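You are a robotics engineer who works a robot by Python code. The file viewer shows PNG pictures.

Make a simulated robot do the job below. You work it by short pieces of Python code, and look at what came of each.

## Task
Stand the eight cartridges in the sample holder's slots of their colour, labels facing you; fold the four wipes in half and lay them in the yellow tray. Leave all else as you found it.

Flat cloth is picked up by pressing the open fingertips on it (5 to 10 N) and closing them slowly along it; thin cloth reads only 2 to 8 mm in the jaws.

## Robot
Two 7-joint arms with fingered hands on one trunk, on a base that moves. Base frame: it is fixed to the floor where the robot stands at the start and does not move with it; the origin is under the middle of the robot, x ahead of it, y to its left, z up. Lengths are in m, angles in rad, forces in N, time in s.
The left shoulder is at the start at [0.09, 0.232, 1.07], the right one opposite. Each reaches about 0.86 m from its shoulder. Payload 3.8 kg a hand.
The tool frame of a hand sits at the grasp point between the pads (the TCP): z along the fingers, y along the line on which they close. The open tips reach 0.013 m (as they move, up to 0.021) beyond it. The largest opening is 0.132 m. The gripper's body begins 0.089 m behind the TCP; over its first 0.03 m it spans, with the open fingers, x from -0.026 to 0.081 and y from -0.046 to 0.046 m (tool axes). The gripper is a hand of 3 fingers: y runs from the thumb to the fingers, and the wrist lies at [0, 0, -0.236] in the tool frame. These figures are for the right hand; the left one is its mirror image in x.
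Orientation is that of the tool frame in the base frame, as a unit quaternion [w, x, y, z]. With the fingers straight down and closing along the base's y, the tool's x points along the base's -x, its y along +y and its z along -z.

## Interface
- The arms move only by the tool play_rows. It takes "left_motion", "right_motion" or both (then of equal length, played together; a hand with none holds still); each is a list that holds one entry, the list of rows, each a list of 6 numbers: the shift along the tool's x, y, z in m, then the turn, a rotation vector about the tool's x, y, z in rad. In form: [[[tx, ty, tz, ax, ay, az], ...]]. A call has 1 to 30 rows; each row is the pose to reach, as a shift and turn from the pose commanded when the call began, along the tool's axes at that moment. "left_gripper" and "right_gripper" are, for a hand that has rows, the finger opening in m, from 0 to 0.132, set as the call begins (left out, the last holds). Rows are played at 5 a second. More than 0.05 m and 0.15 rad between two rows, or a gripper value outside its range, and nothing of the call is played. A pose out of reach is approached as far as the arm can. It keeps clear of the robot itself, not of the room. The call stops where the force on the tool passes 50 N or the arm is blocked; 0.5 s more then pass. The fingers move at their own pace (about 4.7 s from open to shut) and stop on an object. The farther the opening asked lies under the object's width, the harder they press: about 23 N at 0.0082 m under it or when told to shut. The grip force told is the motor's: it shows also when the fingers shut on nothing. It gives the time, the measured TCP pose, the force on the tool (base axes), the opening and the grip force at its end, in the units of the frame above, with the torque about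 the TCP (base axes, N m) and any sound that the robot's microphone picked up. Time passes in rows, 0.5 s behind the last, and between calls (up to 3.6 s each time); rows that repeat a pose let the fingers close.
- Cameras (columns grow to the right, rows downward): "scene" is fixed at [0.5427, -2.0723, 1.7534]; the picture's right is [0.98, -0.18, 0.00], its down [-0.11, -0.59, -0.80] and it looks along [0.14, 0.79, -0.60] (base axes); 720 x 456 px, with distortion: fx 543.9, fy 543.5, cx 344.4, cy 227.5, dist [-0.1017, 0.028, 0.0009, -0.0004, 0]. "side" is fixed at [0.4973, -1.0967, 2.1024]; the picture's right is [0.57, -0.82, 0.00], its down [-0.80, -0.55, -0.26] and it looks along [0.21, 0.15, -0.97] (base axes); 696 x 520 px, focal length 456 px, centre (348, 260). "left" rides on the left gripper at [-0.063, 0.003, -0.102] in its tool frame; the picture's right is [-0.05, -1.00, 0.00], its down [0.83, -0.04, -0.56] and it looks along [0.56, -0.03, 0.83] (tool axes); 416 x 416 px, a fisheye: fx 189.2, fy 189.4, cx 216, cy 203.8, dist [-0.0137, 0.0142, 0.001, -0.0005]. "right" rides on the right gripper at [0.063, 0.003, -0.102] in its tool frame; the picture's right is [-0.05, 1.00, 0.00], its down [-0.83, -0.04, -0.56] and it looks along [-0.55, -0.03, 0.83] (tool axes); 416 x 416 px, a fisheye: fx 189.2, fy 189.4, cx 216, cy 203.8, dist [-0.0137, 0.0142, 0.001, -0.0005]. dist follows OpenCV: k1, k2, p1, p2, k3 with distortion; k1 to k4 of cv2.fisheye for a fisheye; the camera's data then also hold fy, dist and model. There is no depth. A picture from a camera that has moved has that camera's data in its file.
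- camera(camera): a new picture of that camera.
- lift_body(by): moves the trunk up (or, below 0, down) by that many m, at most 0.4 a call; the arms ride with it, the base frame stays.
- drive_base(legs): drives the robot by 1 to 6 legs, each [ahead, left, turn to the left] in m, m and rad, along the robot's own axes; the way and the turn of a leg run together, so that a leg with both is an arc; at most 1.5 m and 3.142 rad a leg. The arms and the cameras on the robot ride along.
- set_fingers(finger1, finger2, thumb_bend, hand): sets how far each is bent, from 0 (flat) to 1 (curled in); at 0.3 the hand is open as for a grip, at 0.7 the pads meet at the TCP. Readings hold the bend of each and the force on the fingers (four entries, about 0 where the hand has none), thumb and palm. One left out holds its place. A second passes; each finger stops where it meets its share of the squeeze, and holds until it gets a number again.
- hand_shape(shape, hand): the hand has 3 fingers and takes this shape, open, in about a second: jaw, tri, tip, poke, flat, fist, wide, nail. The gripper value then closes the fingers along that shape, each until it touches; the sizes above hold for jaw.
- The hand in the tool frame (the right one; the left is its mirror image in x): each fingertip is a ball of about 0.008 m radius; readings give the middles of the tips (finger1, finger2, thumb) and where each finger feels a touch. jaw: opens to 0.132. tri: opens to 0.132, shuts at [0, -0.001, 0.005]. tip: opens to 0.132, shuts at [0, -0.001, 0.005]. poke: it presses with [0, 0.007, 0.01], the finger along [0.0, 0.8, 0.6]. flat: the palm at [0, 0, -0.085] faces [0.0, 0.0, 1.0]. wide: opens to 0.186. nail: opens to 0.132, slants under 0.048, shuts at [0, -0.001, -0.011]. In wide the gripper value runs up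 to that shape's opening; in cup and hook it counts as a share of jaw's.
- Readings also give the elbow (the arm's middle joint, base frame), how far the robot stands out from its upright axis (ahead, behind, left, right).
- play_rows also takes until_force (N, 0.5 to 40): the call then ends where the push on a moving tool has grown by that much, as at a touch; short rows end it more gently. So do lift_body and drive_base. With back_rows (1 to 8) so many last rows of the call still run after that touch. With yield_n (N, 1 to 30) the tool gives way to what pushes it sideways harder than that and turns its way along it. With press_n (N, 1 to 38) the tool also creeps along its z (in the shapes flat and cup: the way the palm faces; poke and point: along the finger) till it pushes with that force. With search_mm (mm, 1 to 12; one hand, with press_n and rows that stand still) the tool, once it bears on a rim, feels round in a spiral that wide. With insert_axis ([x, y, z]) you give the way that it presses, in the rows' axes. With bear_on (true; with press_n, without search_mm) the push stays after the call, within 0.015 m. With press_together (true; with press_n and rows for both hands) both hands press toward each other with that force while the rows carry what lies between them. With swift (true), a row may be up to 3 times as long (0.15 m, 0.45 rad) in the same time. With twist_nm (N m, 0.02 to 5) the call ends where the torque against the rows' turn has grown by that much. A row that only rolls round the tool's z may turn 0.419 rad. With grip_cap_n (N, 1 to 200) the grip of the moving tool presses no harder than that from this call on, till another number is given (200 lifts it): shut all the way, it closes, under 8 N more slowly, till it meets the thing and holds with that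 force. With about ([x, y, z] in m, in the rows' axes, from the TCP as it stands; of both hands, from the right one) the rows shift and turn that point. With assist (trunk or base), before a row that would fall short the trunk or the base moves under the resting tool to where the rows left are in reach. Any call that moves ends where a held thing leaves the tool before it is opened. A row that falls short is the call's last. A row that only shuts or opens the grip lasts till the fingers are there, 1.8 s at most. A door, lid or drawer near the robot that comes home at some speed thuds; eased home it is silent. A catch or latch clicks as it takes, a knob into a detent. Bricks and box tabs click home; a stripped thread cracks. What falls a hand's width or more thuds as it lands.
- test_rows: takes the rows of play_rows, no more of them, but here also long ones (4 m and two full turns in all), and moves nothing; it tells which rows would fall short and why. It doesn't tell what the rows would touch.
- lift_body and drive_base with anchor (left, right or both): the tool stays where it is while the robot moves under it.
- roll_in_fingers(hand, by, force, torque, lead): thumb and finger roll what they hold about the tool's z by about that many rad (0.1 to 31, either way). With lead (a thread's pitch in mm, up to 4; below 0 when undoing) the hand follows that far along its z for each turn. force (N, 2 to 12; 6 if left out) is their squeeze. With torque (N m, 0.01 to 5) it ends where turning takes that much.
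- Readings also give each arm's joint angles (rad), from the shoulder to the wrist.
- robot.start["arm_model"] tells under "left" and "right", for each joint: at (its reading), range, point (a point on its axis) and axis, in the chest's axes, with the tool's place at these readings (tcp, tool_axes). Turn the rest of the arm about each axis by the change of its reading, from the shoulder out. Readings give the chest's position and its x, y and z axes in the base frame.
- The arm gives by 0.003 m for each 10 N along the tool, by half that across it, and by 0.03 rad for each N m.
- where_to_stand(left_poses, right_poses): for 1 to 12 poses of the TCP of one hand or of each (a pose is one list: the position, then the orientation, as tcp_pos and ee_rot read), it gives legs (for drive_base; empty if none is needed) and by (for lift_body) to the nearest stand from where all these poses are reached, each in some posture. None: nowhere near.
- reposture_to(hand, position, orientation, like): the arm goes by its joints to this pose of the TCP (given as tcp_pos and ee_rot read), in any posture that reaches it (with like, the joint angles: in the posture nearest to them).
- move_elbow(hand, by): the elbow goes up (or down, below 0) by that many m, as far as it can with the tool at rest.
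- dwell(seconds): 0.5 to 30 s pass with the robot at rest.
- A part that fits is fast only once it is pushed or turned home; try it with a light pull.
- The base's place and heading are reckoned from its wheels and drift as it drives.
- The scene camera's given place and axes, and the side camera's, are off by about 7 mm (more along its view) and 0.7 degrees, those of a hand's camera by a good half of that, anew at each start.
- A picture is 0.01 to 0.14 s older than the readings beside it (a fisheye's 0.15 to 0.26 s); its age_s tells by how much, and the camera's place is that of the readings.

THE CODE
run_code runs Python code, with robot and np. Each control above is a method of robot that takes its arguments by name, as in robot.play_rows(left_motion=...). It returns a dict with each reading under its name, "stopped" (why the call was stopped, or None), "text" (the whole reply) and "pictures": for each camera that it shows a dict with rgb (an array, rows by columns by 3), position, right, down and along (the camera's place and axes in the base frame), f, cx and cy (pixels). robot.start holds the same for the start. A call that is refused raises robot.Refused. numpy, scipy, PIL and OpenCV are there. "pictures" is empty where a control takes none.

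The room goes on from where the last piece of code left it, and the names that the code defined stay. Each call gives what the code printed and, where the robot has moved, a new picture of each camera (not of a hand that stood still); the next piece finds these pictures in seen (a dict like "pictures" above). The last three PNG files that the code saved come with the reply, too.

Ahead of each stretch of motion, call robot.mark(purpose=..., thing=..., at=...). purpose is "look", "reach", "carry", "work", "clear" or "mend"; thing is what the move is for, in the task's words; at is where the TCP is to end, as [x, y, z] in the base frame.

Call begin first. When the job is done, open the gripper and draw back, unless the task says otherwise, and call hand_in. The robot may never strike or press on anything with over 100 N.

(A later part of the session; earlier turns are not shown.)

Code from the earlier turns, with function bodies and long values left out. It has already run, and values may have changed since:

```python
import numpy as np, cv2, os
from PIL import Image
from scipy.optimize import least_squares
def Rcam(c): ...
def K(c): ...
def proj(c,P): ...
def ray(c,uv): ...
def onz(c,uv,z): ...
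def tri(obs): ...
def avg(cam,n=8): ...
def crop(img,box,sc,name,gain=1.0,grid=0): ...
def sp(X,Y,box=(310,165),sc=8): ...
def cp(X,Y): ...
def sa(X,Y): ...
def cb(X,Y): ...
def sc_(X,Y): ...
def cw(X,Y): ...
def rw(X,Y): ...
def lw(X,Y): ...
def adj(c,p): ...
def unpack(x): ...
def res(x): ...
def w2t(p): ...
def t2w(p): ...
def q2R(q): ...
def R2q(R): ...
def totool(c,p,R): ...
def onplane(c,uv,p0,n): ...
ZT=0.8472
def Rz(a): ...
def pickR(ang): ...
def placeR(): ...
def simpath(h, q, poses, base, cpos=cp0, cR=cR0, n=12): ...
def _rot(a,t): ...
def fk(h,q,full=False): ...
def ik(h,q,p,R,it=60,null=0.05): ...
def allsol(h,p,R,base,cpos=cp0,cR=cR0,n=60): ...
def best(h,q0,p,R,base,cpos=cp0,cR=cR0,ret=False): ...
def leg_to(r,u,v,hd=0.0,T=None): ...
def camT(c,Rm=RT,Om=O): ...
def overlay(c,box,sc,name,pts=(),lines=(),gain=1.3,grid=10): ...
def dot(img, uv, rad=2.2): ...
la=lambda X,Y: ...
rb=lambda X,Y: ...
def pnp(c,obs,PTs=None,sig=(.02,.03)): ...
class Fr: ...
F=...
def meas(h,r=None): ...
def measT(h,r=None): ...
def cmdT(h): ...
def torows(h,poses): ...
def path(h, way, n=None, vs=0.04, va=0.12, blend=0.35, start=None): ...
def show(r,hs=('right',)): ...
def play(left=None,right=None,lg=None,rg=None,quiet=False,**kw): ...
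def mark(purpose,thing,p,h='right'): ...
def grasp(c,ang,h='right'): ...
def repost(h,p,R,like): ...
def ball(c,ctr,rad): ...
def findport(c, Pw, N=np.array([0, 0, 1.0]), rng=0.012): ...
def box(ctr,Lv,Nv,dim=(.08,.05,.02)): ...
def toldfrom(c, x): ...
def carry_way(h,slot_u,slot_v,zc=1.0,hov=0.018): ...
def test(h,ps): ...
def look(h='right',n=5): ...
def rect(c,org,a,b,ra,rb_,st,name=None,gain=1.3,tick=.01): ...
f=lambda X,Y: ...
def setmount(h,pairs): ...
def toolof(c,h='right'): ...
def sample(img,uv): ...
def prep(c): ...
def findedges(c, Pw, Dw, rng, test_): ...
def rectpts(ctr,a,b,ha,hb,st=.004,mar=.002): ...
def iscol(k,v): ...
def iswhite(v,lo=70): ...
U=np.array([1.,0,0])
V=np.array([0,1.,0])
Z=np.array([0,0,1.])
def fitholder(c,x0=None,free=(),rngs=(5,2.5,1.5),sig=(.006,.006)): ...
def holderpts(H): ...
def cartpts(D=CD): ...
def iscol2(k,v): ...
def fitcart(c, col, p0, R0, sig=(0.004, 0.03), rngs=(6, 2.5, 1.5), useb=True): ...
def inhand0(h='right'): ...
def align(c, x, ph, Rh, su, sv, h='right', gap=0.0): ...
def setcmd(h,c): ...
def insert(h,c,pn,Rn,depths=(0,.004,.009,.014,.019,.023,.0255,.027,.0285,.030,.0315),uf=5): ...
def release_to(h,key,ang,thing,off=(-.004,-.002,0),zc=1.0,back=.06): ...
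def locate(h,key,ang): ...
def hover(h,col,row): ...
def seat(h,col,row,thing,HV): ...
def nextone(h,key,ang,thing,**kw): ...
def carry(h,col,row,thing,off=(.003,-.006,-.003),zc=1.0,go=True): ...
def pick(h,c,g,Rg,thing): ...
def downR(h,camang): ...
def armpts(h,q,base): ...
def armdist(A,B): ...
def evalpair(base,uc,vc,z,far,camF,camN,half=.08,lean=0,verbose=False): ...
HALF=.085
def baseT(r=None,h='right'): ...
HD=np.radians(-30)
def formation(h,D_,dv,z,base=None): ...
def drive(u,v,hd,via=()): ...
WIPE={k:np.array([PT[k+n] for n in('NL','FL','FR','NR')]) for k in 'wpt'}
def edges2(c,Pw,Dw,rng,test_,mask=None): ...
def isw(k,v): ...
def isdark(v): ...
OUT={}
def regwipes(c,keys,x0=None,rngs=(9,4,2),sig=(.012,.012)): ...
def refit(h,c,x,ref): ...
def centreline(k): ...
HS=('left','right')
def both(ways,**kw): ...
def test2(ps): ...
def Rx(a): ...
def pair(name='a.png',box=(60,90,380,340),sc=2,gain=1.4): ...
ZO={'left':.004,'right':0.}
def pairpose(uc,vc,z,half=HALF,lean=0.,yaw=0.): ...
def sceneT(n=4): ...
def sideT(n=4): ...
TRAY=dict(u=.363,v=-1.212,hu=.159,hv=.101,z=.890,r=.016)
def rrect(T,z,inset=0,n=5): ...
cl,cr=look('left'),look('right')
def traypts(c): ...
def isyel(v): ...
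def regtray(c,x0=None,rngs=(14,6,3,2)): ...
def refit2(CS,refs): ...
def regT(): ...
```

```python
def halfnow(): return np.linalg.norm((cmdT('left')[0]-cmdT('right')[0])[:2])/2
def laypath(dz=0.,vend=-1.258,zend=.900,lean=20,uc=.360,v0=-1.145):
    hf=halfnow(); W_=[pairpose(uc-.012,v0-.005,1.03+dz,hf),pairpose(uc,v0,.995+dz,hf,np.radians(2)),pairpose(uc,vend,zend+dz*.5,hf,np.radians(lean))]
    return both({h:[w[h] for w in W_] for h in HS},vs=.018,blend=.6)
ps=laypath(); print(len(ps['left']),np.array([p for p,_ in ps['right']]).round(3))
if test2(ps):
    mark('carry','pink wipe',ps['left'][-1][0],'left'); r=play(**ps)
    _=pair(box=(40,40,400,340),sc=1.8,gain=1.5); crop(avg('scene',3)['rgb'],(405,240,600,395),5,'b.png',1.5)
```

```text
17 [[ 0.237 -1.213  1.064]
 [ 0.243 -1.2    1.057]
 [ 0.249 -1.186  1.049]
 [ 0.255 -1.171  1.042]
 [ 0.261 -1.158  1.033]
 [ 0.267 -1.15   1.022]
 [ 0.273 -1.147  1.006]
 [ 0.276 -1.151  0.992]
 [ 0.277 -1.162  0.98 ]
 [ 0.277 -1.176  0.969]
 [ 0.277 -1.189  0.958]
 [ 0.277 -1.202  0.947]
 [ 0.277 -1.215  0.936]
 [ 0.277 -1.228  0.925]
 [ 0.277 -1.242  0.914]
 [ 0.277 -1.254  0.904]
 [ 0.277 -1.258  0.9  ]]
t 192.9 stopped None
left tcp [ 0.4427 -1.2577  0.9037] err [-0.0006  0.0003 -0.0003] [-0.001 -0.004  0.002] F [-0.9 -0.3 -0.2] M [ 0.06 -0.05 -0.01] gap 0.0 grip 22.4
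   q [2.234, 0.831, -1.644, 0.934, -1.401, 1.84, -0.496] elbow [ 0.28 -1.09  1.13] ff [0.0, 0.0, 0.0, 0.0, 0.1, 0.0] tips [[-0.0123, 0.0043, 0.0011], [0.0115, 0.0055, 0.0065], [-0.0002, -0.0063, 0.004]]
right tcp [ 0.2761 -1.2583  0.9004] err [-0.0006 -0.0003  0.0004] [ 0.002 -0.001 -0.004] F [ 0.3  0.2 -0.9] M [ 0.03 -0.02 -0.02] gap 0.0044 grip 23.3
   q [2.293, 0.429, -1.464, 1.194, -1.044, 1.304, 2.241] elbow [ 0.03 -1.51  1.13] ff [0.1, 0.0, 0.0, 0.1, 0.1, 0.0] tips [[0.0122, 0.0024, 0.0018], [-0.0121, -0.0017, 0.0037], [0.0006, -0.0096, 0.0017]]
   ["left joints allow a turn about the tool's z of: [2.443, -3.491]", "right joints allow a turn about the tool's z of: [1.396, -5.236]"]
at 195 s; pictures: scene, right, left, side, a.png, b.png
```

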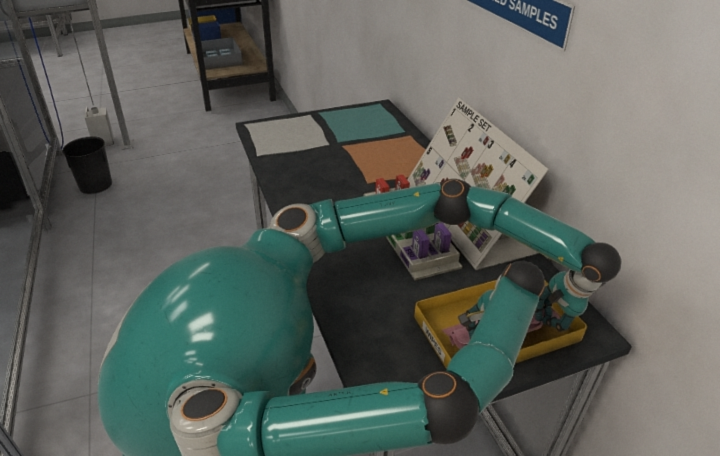

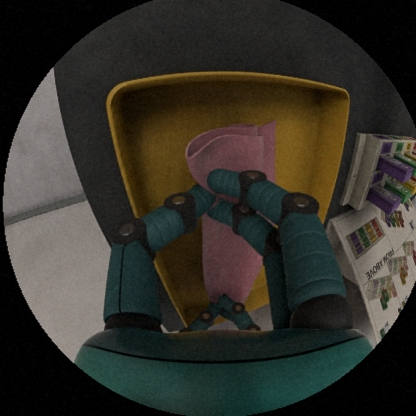

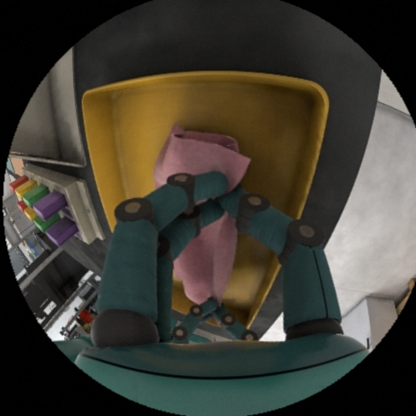

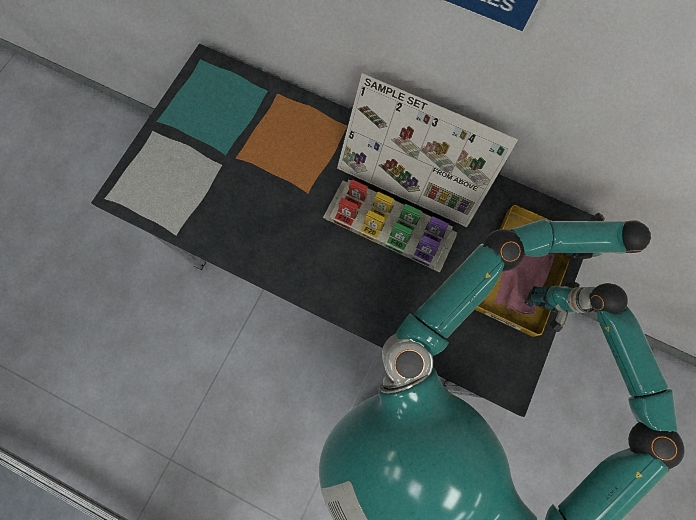

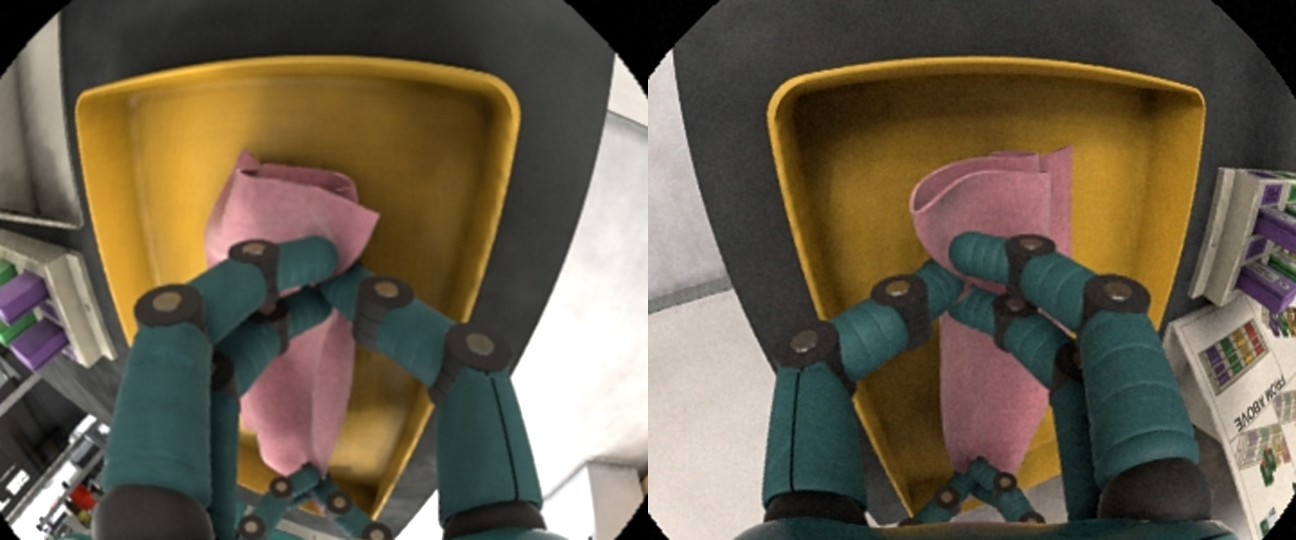

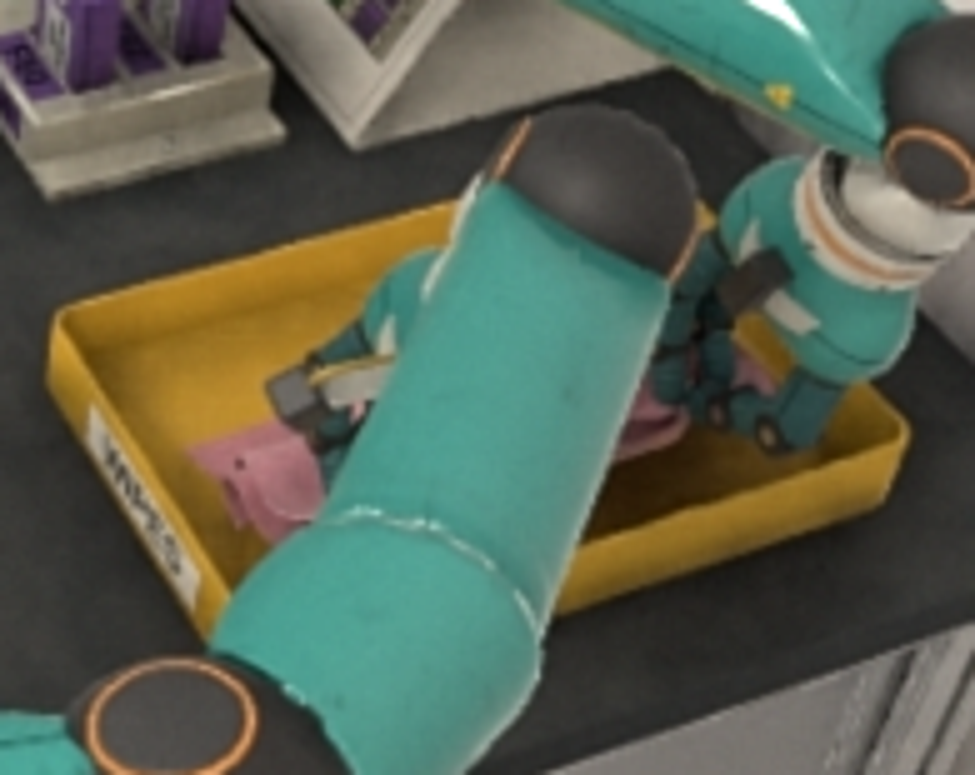

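```python
cl,cr=look('left',8),look('right',8)
crop(cr['rgb'],(170,105,300,215),9,'a.png',2.2,10)
crop(cl['rgb'],(140,110,270,220),9,'b.png',1.6,10)
cD=sideT(); rect(cD,[0,0,.86],-V,-U,(1.09,1.34),(-.54,-.18),.0004,'c.png',1.5,.02)
print(onz(cr,[(275,121),(263,135),(231,124)],.856))
```

```text
[[ 0.2397 -1.1819  0.856 ]
 [ 0.2523 -1.1948  0.856 ]
 [ 0.24   -1.2261  0.856 ]]
at 195 s; pictures: a.png, b.png, c.png
```

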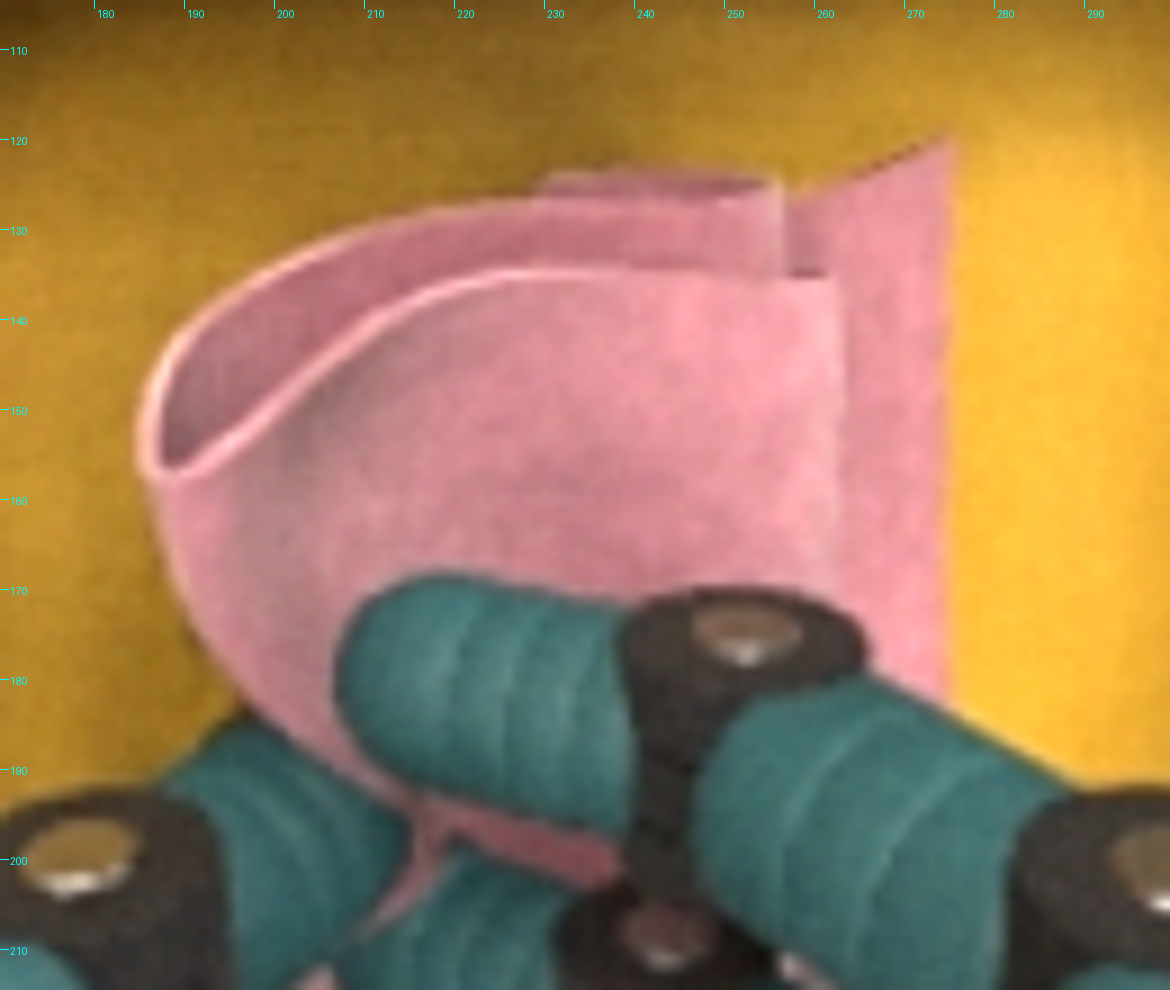

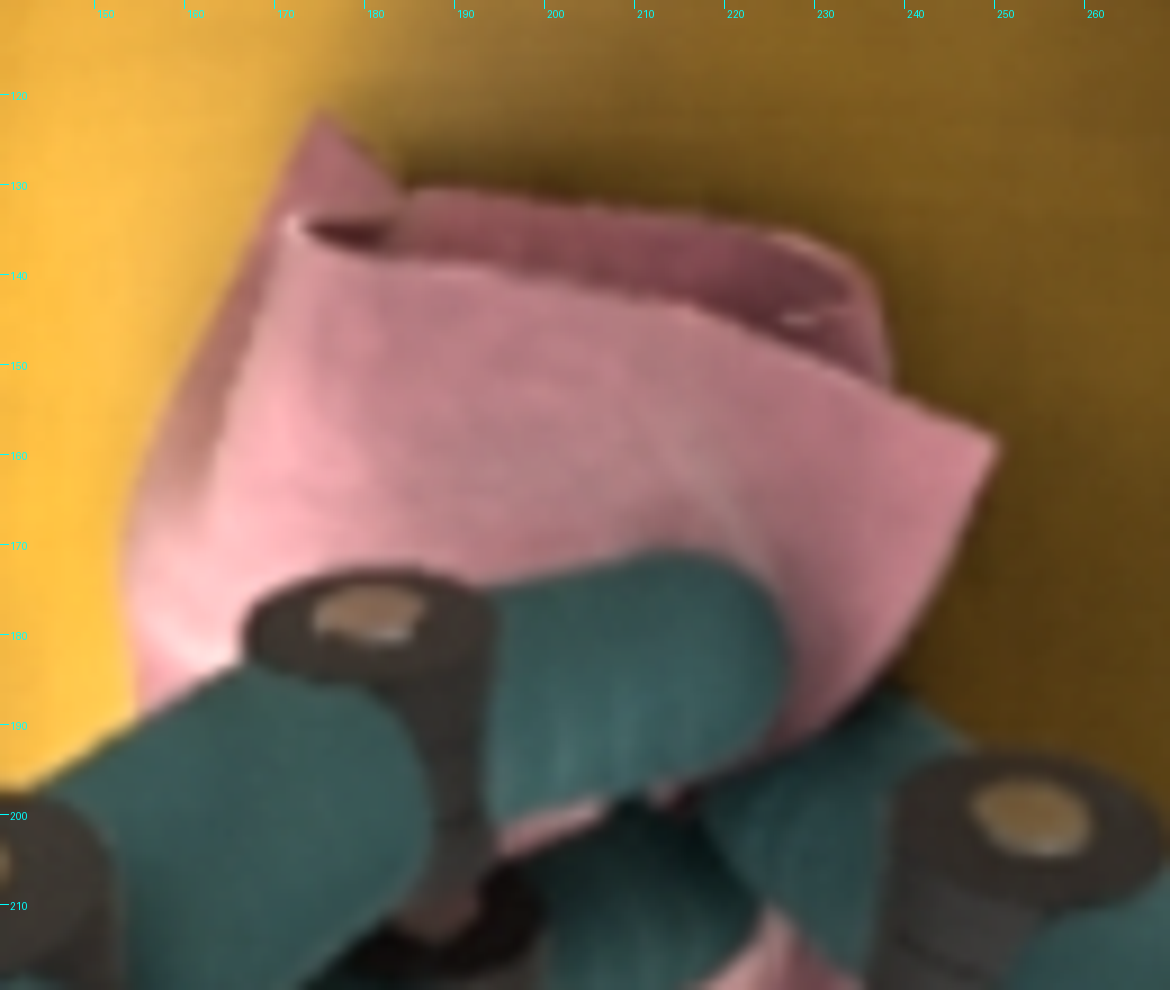

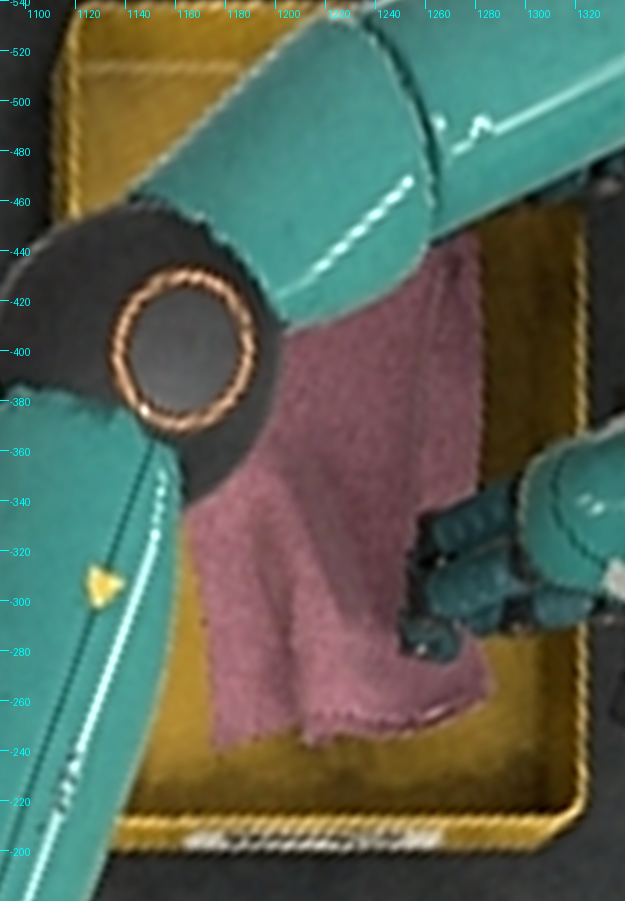

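```python
def wiper(hf,dz=0.,vend=-1.27,uc=.360):
    L_=np.radians
    return [pairpose(uc-.022,-1.062,1.030,hf,L_(22)),pairpose(uc-.008,-1.075,.985,hf,L_(22)),pairpose(uc,-1.130,.925,hf,L_(22)),pairpose(uc,-1.19,.887+dz,hf,L_(22)),pairpose(uc,-1.235,.887+dz,hf,L_(20)),pairpose(uc,vend,.903+dz*.5,hf,L_(20))]
hf=halfnow()
W_=[pairpose(.355,-1.225,.975,hf,np.radians(18)),pairpose(.342,-1.15,1.038,hf,np.radians(20)),pairpose(.338,-1.062,1.038,hf,np.radians(22))]
ps1=both({h:[w[h] for w in W_] for h in HS},vs=.024,blend=.6)
W2=wiper(hf)[1:]
ps2={h:path(h,[w[h] for w in W2],n=18,vs=.018,blend=.5,start=W_[-1][h]) for h in HS}
print(len(ps1['left']),test2({h:ps1[h]+ps2[h] for h in HS})); print(np.array([p for p,_ in ps2['right']]).round(3))
```

```text
13 True
[[ 0.256 -1.063  1.032]
 [ 0.26  -1.067  1.017]
 [ 0.265 -1.071  1.   ]
 [ 0.268 -1.077  0.985]
 [ 0.271 -1.088  0.971]
 [ 0.272 -1.1    0.958]
 [ 0.274 -1.112  0.945]
 [ 0.276 -1.124  0.932]
 [ 0.277 -1.137  0.921]
 [ 0.277 -1.152  0.911]
 [ 0.277 -1.167  0.902]
 [ 0.277 -1.182  0.892]
 [ 0.277 -1.198  0.887]
 [ 0.277 -1.216  0.887]
 [ 0.277 -1.233  0.888]
 [ 0.277 -1.25   0.894]
 [ 0.277 -1.265  0.901]
 [ 0.277 -1.27   0.903]]
at 195 s; pictures: scene, side
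```

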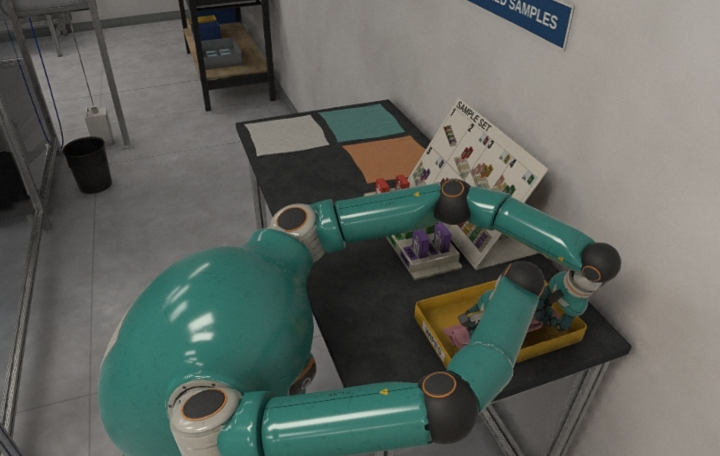

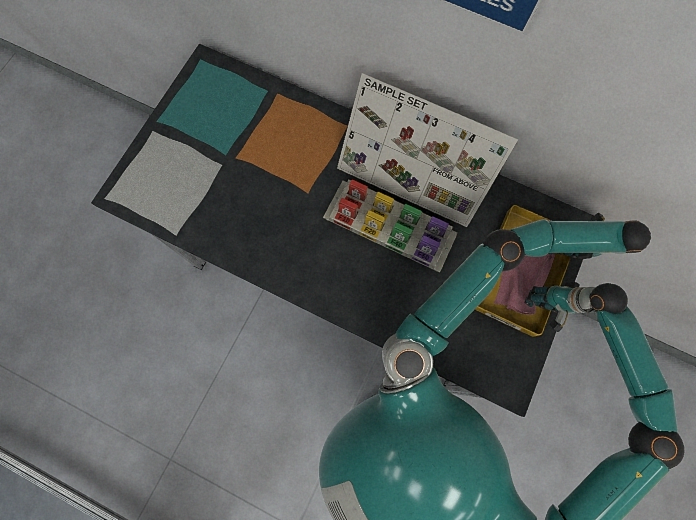

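```python
mark('mend','pink wipe',ps1['left'][-1][0],'left'); r=play(**ps1)
_=pair(box=(40,40,400,340),sc=1.8,gain=1.5); crop(avg('scene',3)['rgb'],(405,200,600,395),4,'b.png',1.5)
```

```text
t 198.1 stopped None
left tcp [ 0.4208 -1.0623  1.0419] err [-0.0005 -0.0003 -0.0001] [-0.003 -0.001  0.003] F [-1.7 -0.5 -0.2] M [ 0.09 -0.02 -0.01] gap 0.0 grip 22.4
   q [2.616, 1.382, -1.861, 1.405, -1.323, 2.019, -0.592] elbow [ 0.25 -0.91  1.21] ff [0.0, 0.1, 0.1, 0.0, 0.1, 0.0] tips [[-0.0123, 0.0043, 0.0011], [0.0115, 0.0055, 0.0065], [-0.0002, -0.0063, 0.004]]
right tcp [ 0.2543 -1.0625  1.0377] err [-0.0003 -0.0005 -0.0003] [-0.003 -0.004 -0.002] F [ 1.   0.1 -1.1] M [ 0.05 -0.07 -0.02] gap 0.0044 grip 23.1
   q [2.644, -0.021, -1.319, 0.684, -0.894, 1.487, 2.368] elbow [ 0.03 -1.34  1.19] ff [0.0, 0.0, 0.0, 0.0, 0.0, 0.0] tips [[0.0122, 0.0024, 0.0018], [-0.0121, -0.0017, 0.0037], [0.0006, -0.0096, 0.0017]]
   ["left joints allow a turn about the tool's z of: [2.269, -3.665]", "right joints allow a turn about the tool's z of: [0.698, -5.411]"]
at 199 s; pictures: scene, right, left, side, a.png, b.png
```

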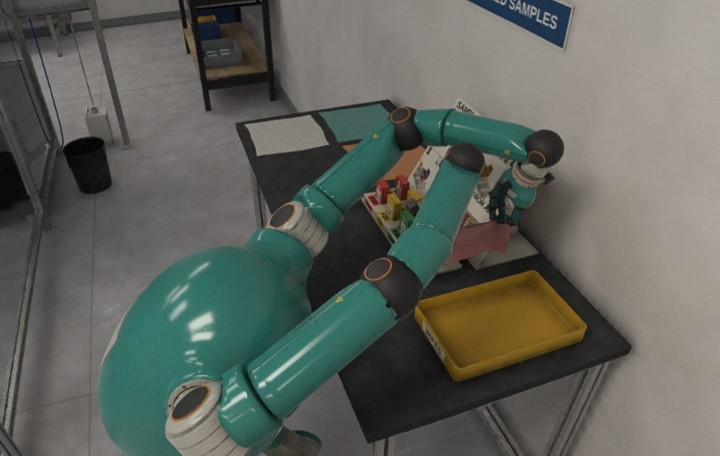

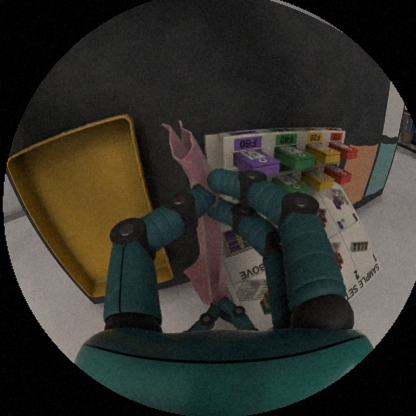

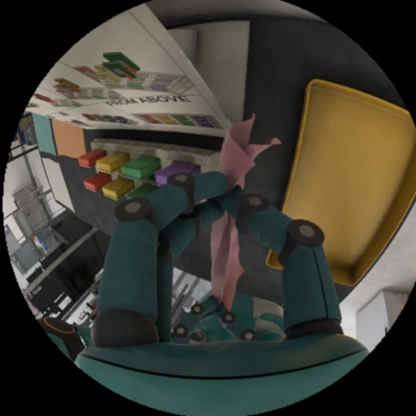

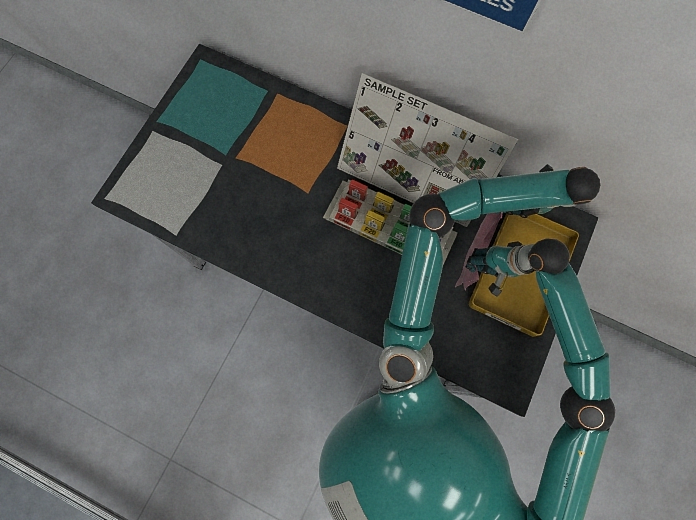

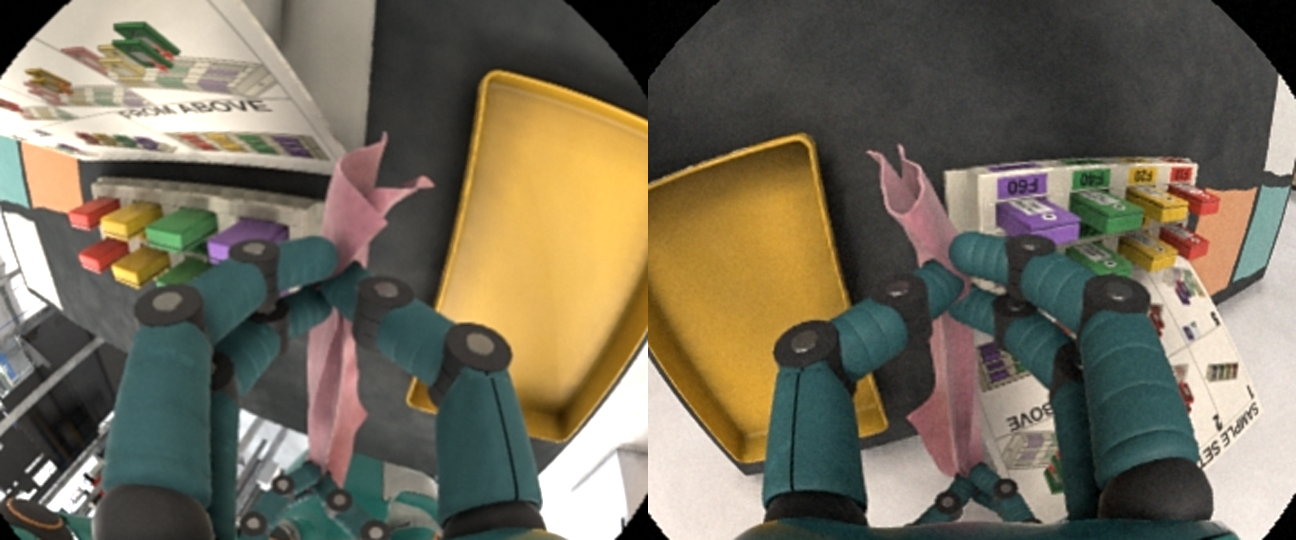

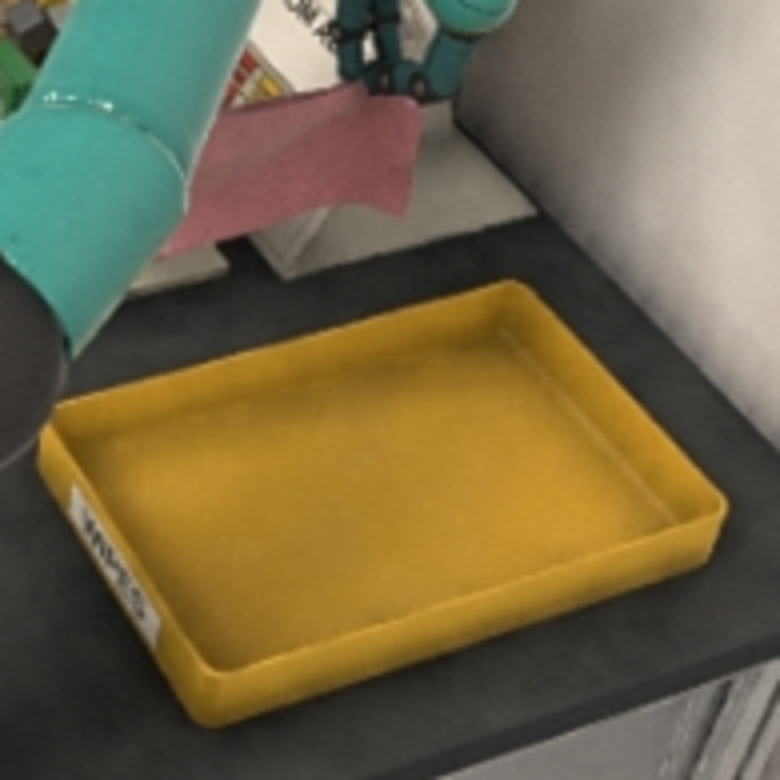

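```python
def wiper(hf,dz=0.,vend=-1.27,uc=.360):
    L_=np.radians
    return [pairpose(uc-.010,-1.068,.982,hf,L_(22)),pairpose(uc,-1.120,.953,hf,L_(22)),pairpose(uc,-1.165,.915+dz*.5,hf,L_(22)),pairpose(uc,-1.20,.888+dz,hf,L_(22)),pairpose(uc,-1.235,.887+dz,hf,L_(20)),pairpose(uc,vend,.903+dz*.5,hf,L_(20))]
W2=wiper(hf); ps=both({h:[w[h] for w in W2] for h in HS},vs=.016,blend=.5)
if test2(ps):
    mark('carry','pink wipe',ps['left'][-1][0],'left'); r=play(**ps)
    cl,cr=pair(box=(90,70,340,260),sc=2.6,gain=1.6)
    cD=sideT(); rect(cD,[0,0,.86],-V,-U,(1.09,1.34),(-.54,-.18),.0005,'c.png',1.5,.02)
```

```text
t 203.6 stopped None
left tcp [ 0.4431 -1.2697  0.9075] err [-0.0003  0.0003  0.0005] [ 0.004  0.004 -0.003] F [-0.9 -0.3 -0.3] M [ 0.06 -0.05 -0.01] gap 0.0 grip 22.8
   q [2.307, 0.759, -1.838, 0.845, -1.251, 1.782, -0.552] elbow [ 0.27 -1.11  1.14] ff [0.0, 0.0, 0.1, 0.0, 0.1, 0.0] tips [[-0.0123, 0.0043, 0.0011], [0.0115, 0.0055, 0.0065], [-0.0002, -0.0063, 0.004]]
right tcp [ 0.2762 -1.2697  0.9028] err [-0.0005  0.0003 -0.0002] [ 0.002  0.    -0.002] F [ 0.   0.3 -0.8] M [ 0.   -0.06 -0.03] gap 0.0044 grip 23.2
   q [2.295, 0.45, -1.477, 1.196, -1.028, 1.309, 2.217] elbow [ 0.03 -1.52  1.13] ff [0.0, 0.0, 0.0, 0.0, 0.0, 0.1] tips [[0.0122, 0.0024, 0.0018], [-0.0121, -0.0017, 0.0037], [0.0006, -0.0096, 0.0017]]
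   ["left joints allow a turn about the tool's z of: [2.443, -3.665]", "right joints allow a turn about the tool's z of: [1.396, -5.236]"]
at 212 s; pictures: scene, right, left, side, a.png, c.png
```

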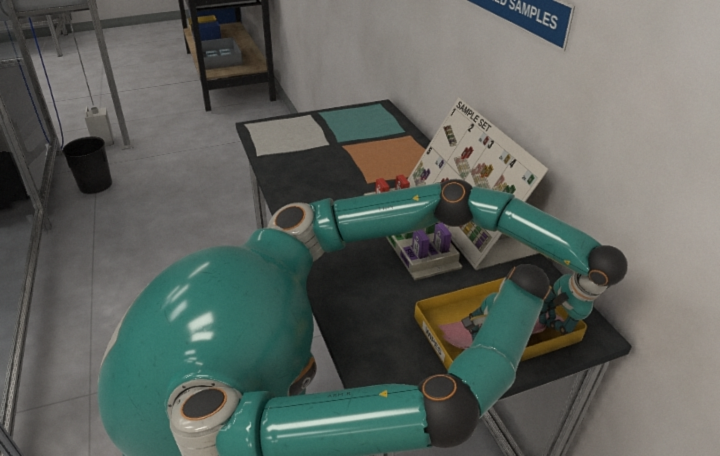

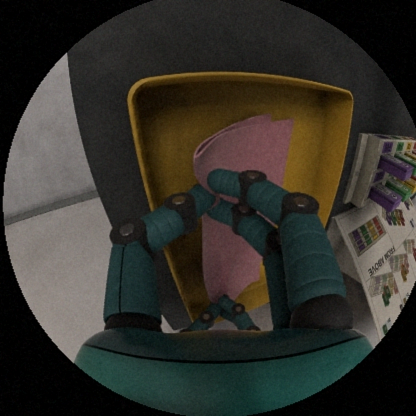

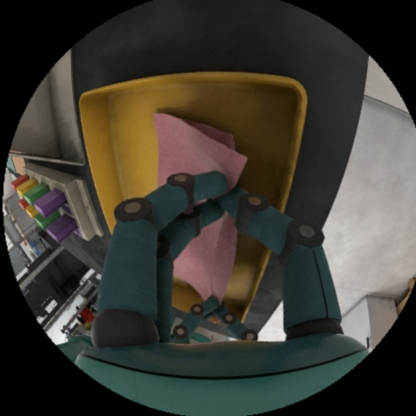

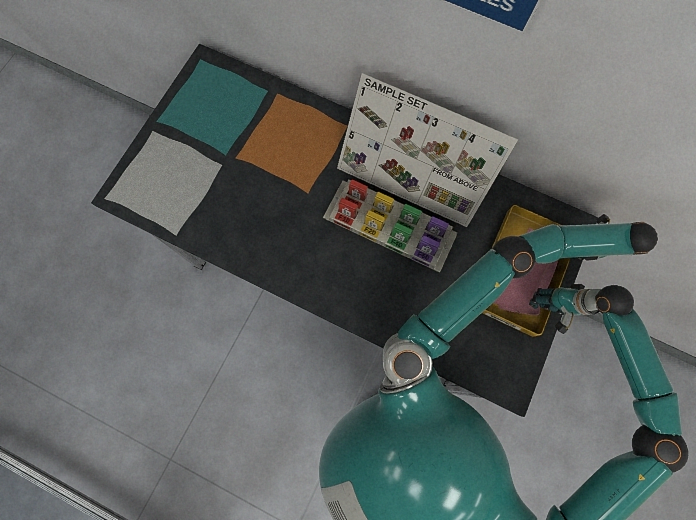

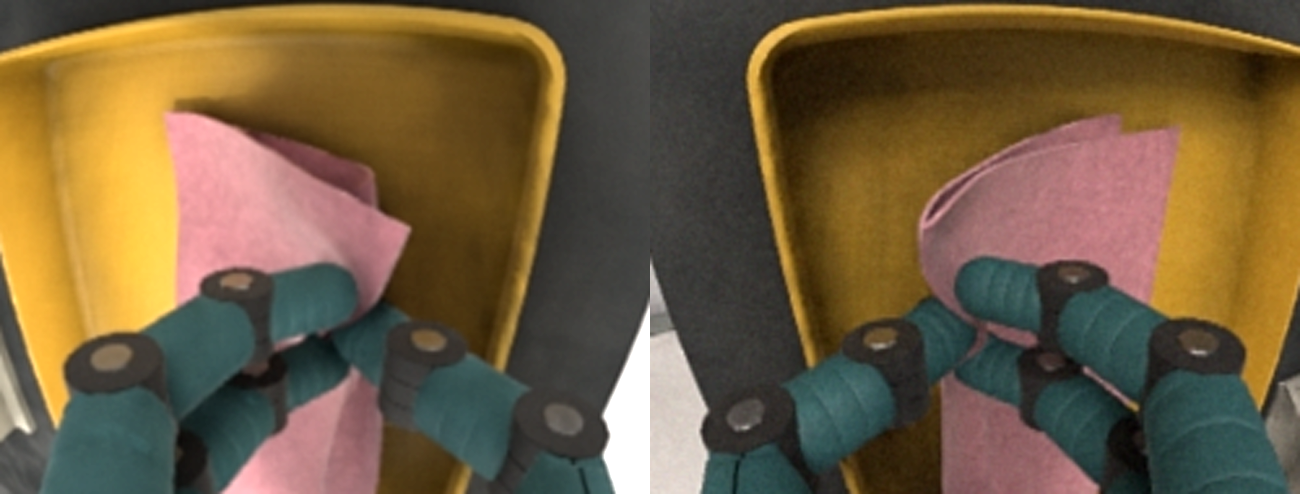

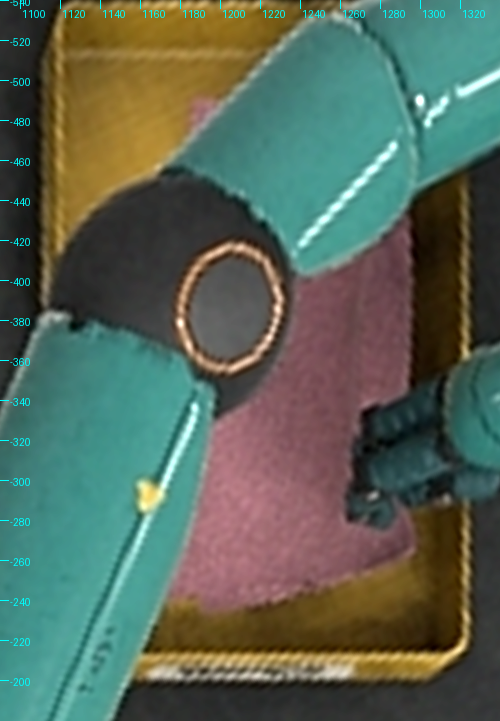

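```python
def letgo(thing,z=1.0,D_=.56,dv=.07):
    ways={}
    for h in HS:
        p,R=cmdT(h); ways[h]=[(p+[0,0,.04],R),formation(h,D_,dv,z+ZO[h],baseT())]
    ps=both(ways,vs=.022); ps={h:[cmdT(h)]*3+ps[h] for h in HS}
    if not test2(ps): return
    mark('clear',thing,ps['left'][-1][0],'left'); return play(**ps,lg=.05,rg=.05)
def trayview():
    cs_=[F[h].cam(robot.camera(camera=h)['pictures'][h]) for h in HS]
    ims=[rect(c,[0,0,.857],-V,-U,(1.09,1.34),(-.54,-.18),.0005,nm,g_,.02) for c,nm,g_ in zip(cs_,('a.png','b.png'),(1.3,1.8))]
    Image.fromarray(np.concatenate([np.array(Image.open(n)) for n in('a.png','b.png')],1)).save('c.png'); os.remove('a.png');os.remove('b.png')
r=letgo('pink wipe'); trayview()
```

```text
t 217.7 stopped None
left tcp [ 0.4182 -1.2269  1.0048] err [-0.0003 -0.0006  0.0008] [-0.    -0.002  0.   ] F [-0.7 -0.3 -0.1] M [ 0.05 -0.11  0.  ] gap 0.0515 grip 0.0
   q [2.487, 1.197, -1.733, 1.3, -1.134, 1.665, -0.454] elbow [ 0.27 -0.97  1.2 ] ff [0.1, 0.1, 0.1, 0.0, 0.0, 0.0] tips [[-0.0108, 0.033, 0.0049], [0.0118, 0.0335, 0.0046], [0.0004, -0.0352, 0.0036]]
right tcp [ 0.248  -1.2251  1.0001] err [-0.0005 -0.0006  0.0001] [0.004 0.002 0.   ] F [0.2 0.1 0.3] M [-0.    0.04  0.  ] gap 0.0506 grip 0.1
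   q [2.616, 0.253, -1.51, 1.045, -1.021, 1.606, 2.379] elbow [ 0.02 -1.42  1.21] ff [0.1, 0.0, 0.0, 0.1, 0.1, 0.1] tips [[0.0118, 0.0326, 0.0053], [-0.0125, 0.0336, 0.0048], [0.0002, -0.0343, 0.004]]
   ["left joints allow a turn about the tool's z of: [2.618, -3.665]", "right joints allow a turn about the tool's z of: [0.698, -5.411]"]
at 218 s; pictures: scene, right, left, side, c.png
```

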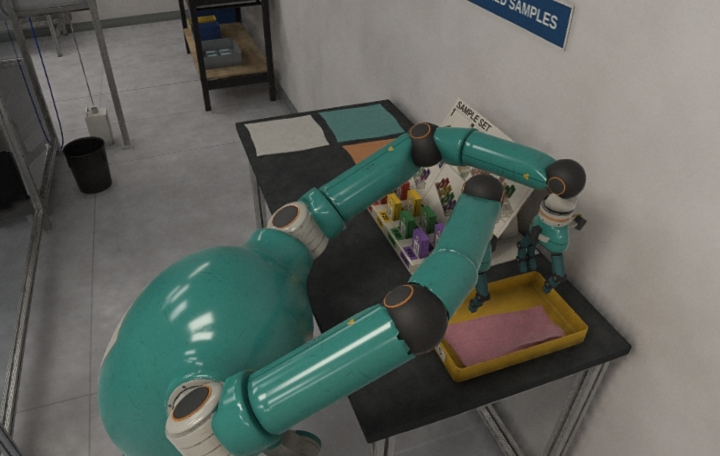

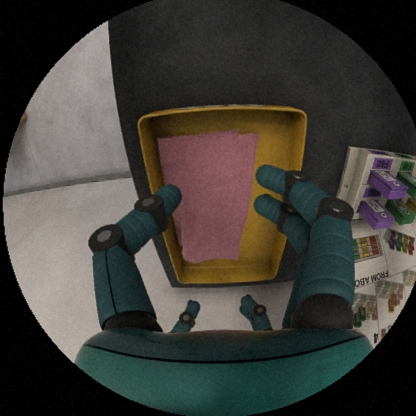

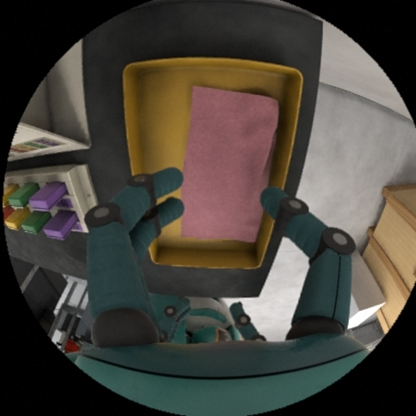

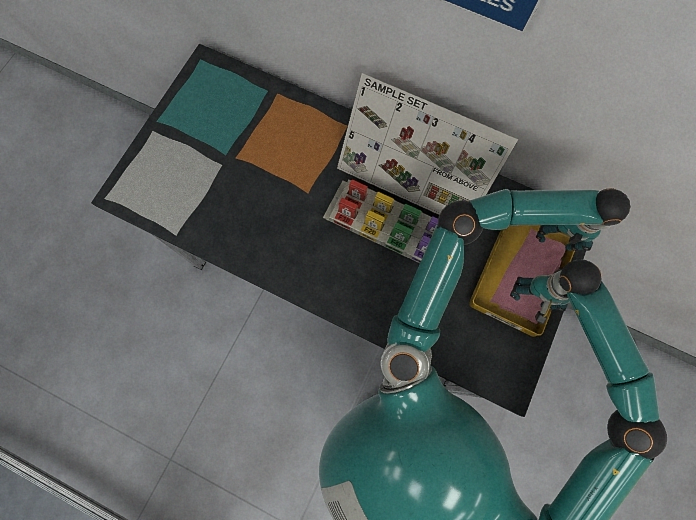

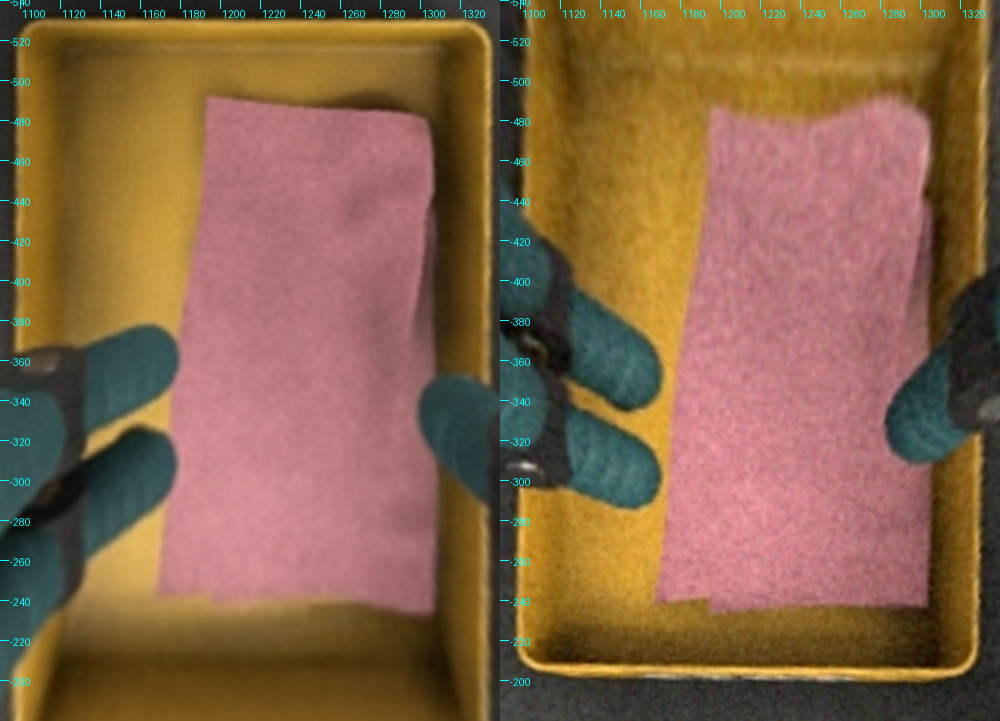

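```python
WLEFT='wto'
def regW(k,x0=None):
    pin,ang=centreline(k); CS={}
    for h,nm in(('left','a.png'),('right','b.png')):
        c=look(h,3); x,n,e=regwipes(c,WLEFT,x0,rngs=(16,9,4,2),sig=(.02,.015)); print(h,x,n,round(e,2)); CS[h]=(c,x)
        overlay(adj(c,x),(0,0,416,340),1.8,nm,np.concatenate([OUT[j][0] for j in WLEFT]))
    refit2(CS,{h:np.r_[pin[h][:2],ZT] for h in HS}); print({h:measT(h)[0] for h in HS},baseT(),pin,ang); return pin,ang
wc=WIPE['w'].mean(0)
mark('reach','white wipe',wc+[HALF,0,.155],'left')
r=drive(.156-.555,-.160+.08,HD)
pin,ang=regW('w')
```

```text
legs [[-0.689, 0.836, 0.01]]
t 225.4 stopped None
left tcp [ 0.2446 -0.1635  1.0039] err [0. 0. 0.] [0. 0. 0.] F [-0.2 -0.1 -0.1] M [-0.01 -0.04  0.01] gap 0.0515 grip 0.0
   q [2.487, 1.196, -1.735, 1.299, -1.134, 1.667, -0.454] elbow [0.09 0.09 1.2 ] ff [0.0, 0.0, 0.0, 0.0, 0.0, 0.0] tips [[-0.0108, 0.033, 0.0049], [0.0118, 0.0335, 0.0046], [0.0004, -0.0352, 0.0036]]
right tcp [ 0.0744 -0.1621  0.9999] err [0. 0. 0.] [0. 0. 0.] F [ 0.1 -0.   0. ] M [0.   0.02 0.  ] gap 0.0506 grip 0.1
   q [2.616, 0.253, -1.51, 1.045, -1.021, 1.604, 2.379] elbow [-0.15 -0.36  1.21] ff [0.0, 0.0, 0.0, 0.1, 0.1, 0.0] tips [[0.0118, 0.0326, 0.0053], [-0.0125, 0.0336, 0.0048], [0.0002, -0.0343, 0.004]]
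base [-0.395  -0.0856 -0.5371]
left [ 0.0003  0.0095 -0.0035  0.0045  0.0028 -0.0027] 144 0.19
right [-0.0004  0.0095  0.0035 -0.0022  0.0027  0.0095] 216 0.13
{'left': array([ 0.2442, -0.1527,  1.0039]), 'right': array([ 0.0733, -0.1525,  0.9999])} [-0.3963 -0.0777 -0.5337] {'left': array([ 0.2415, -0.1637,  0.8665]), 'right': array([ 0.0715, -0.1565,  0.8625])} -2.410984184395291
at 225 s; pictures: scene, right, left, side, a.png, b.png
```

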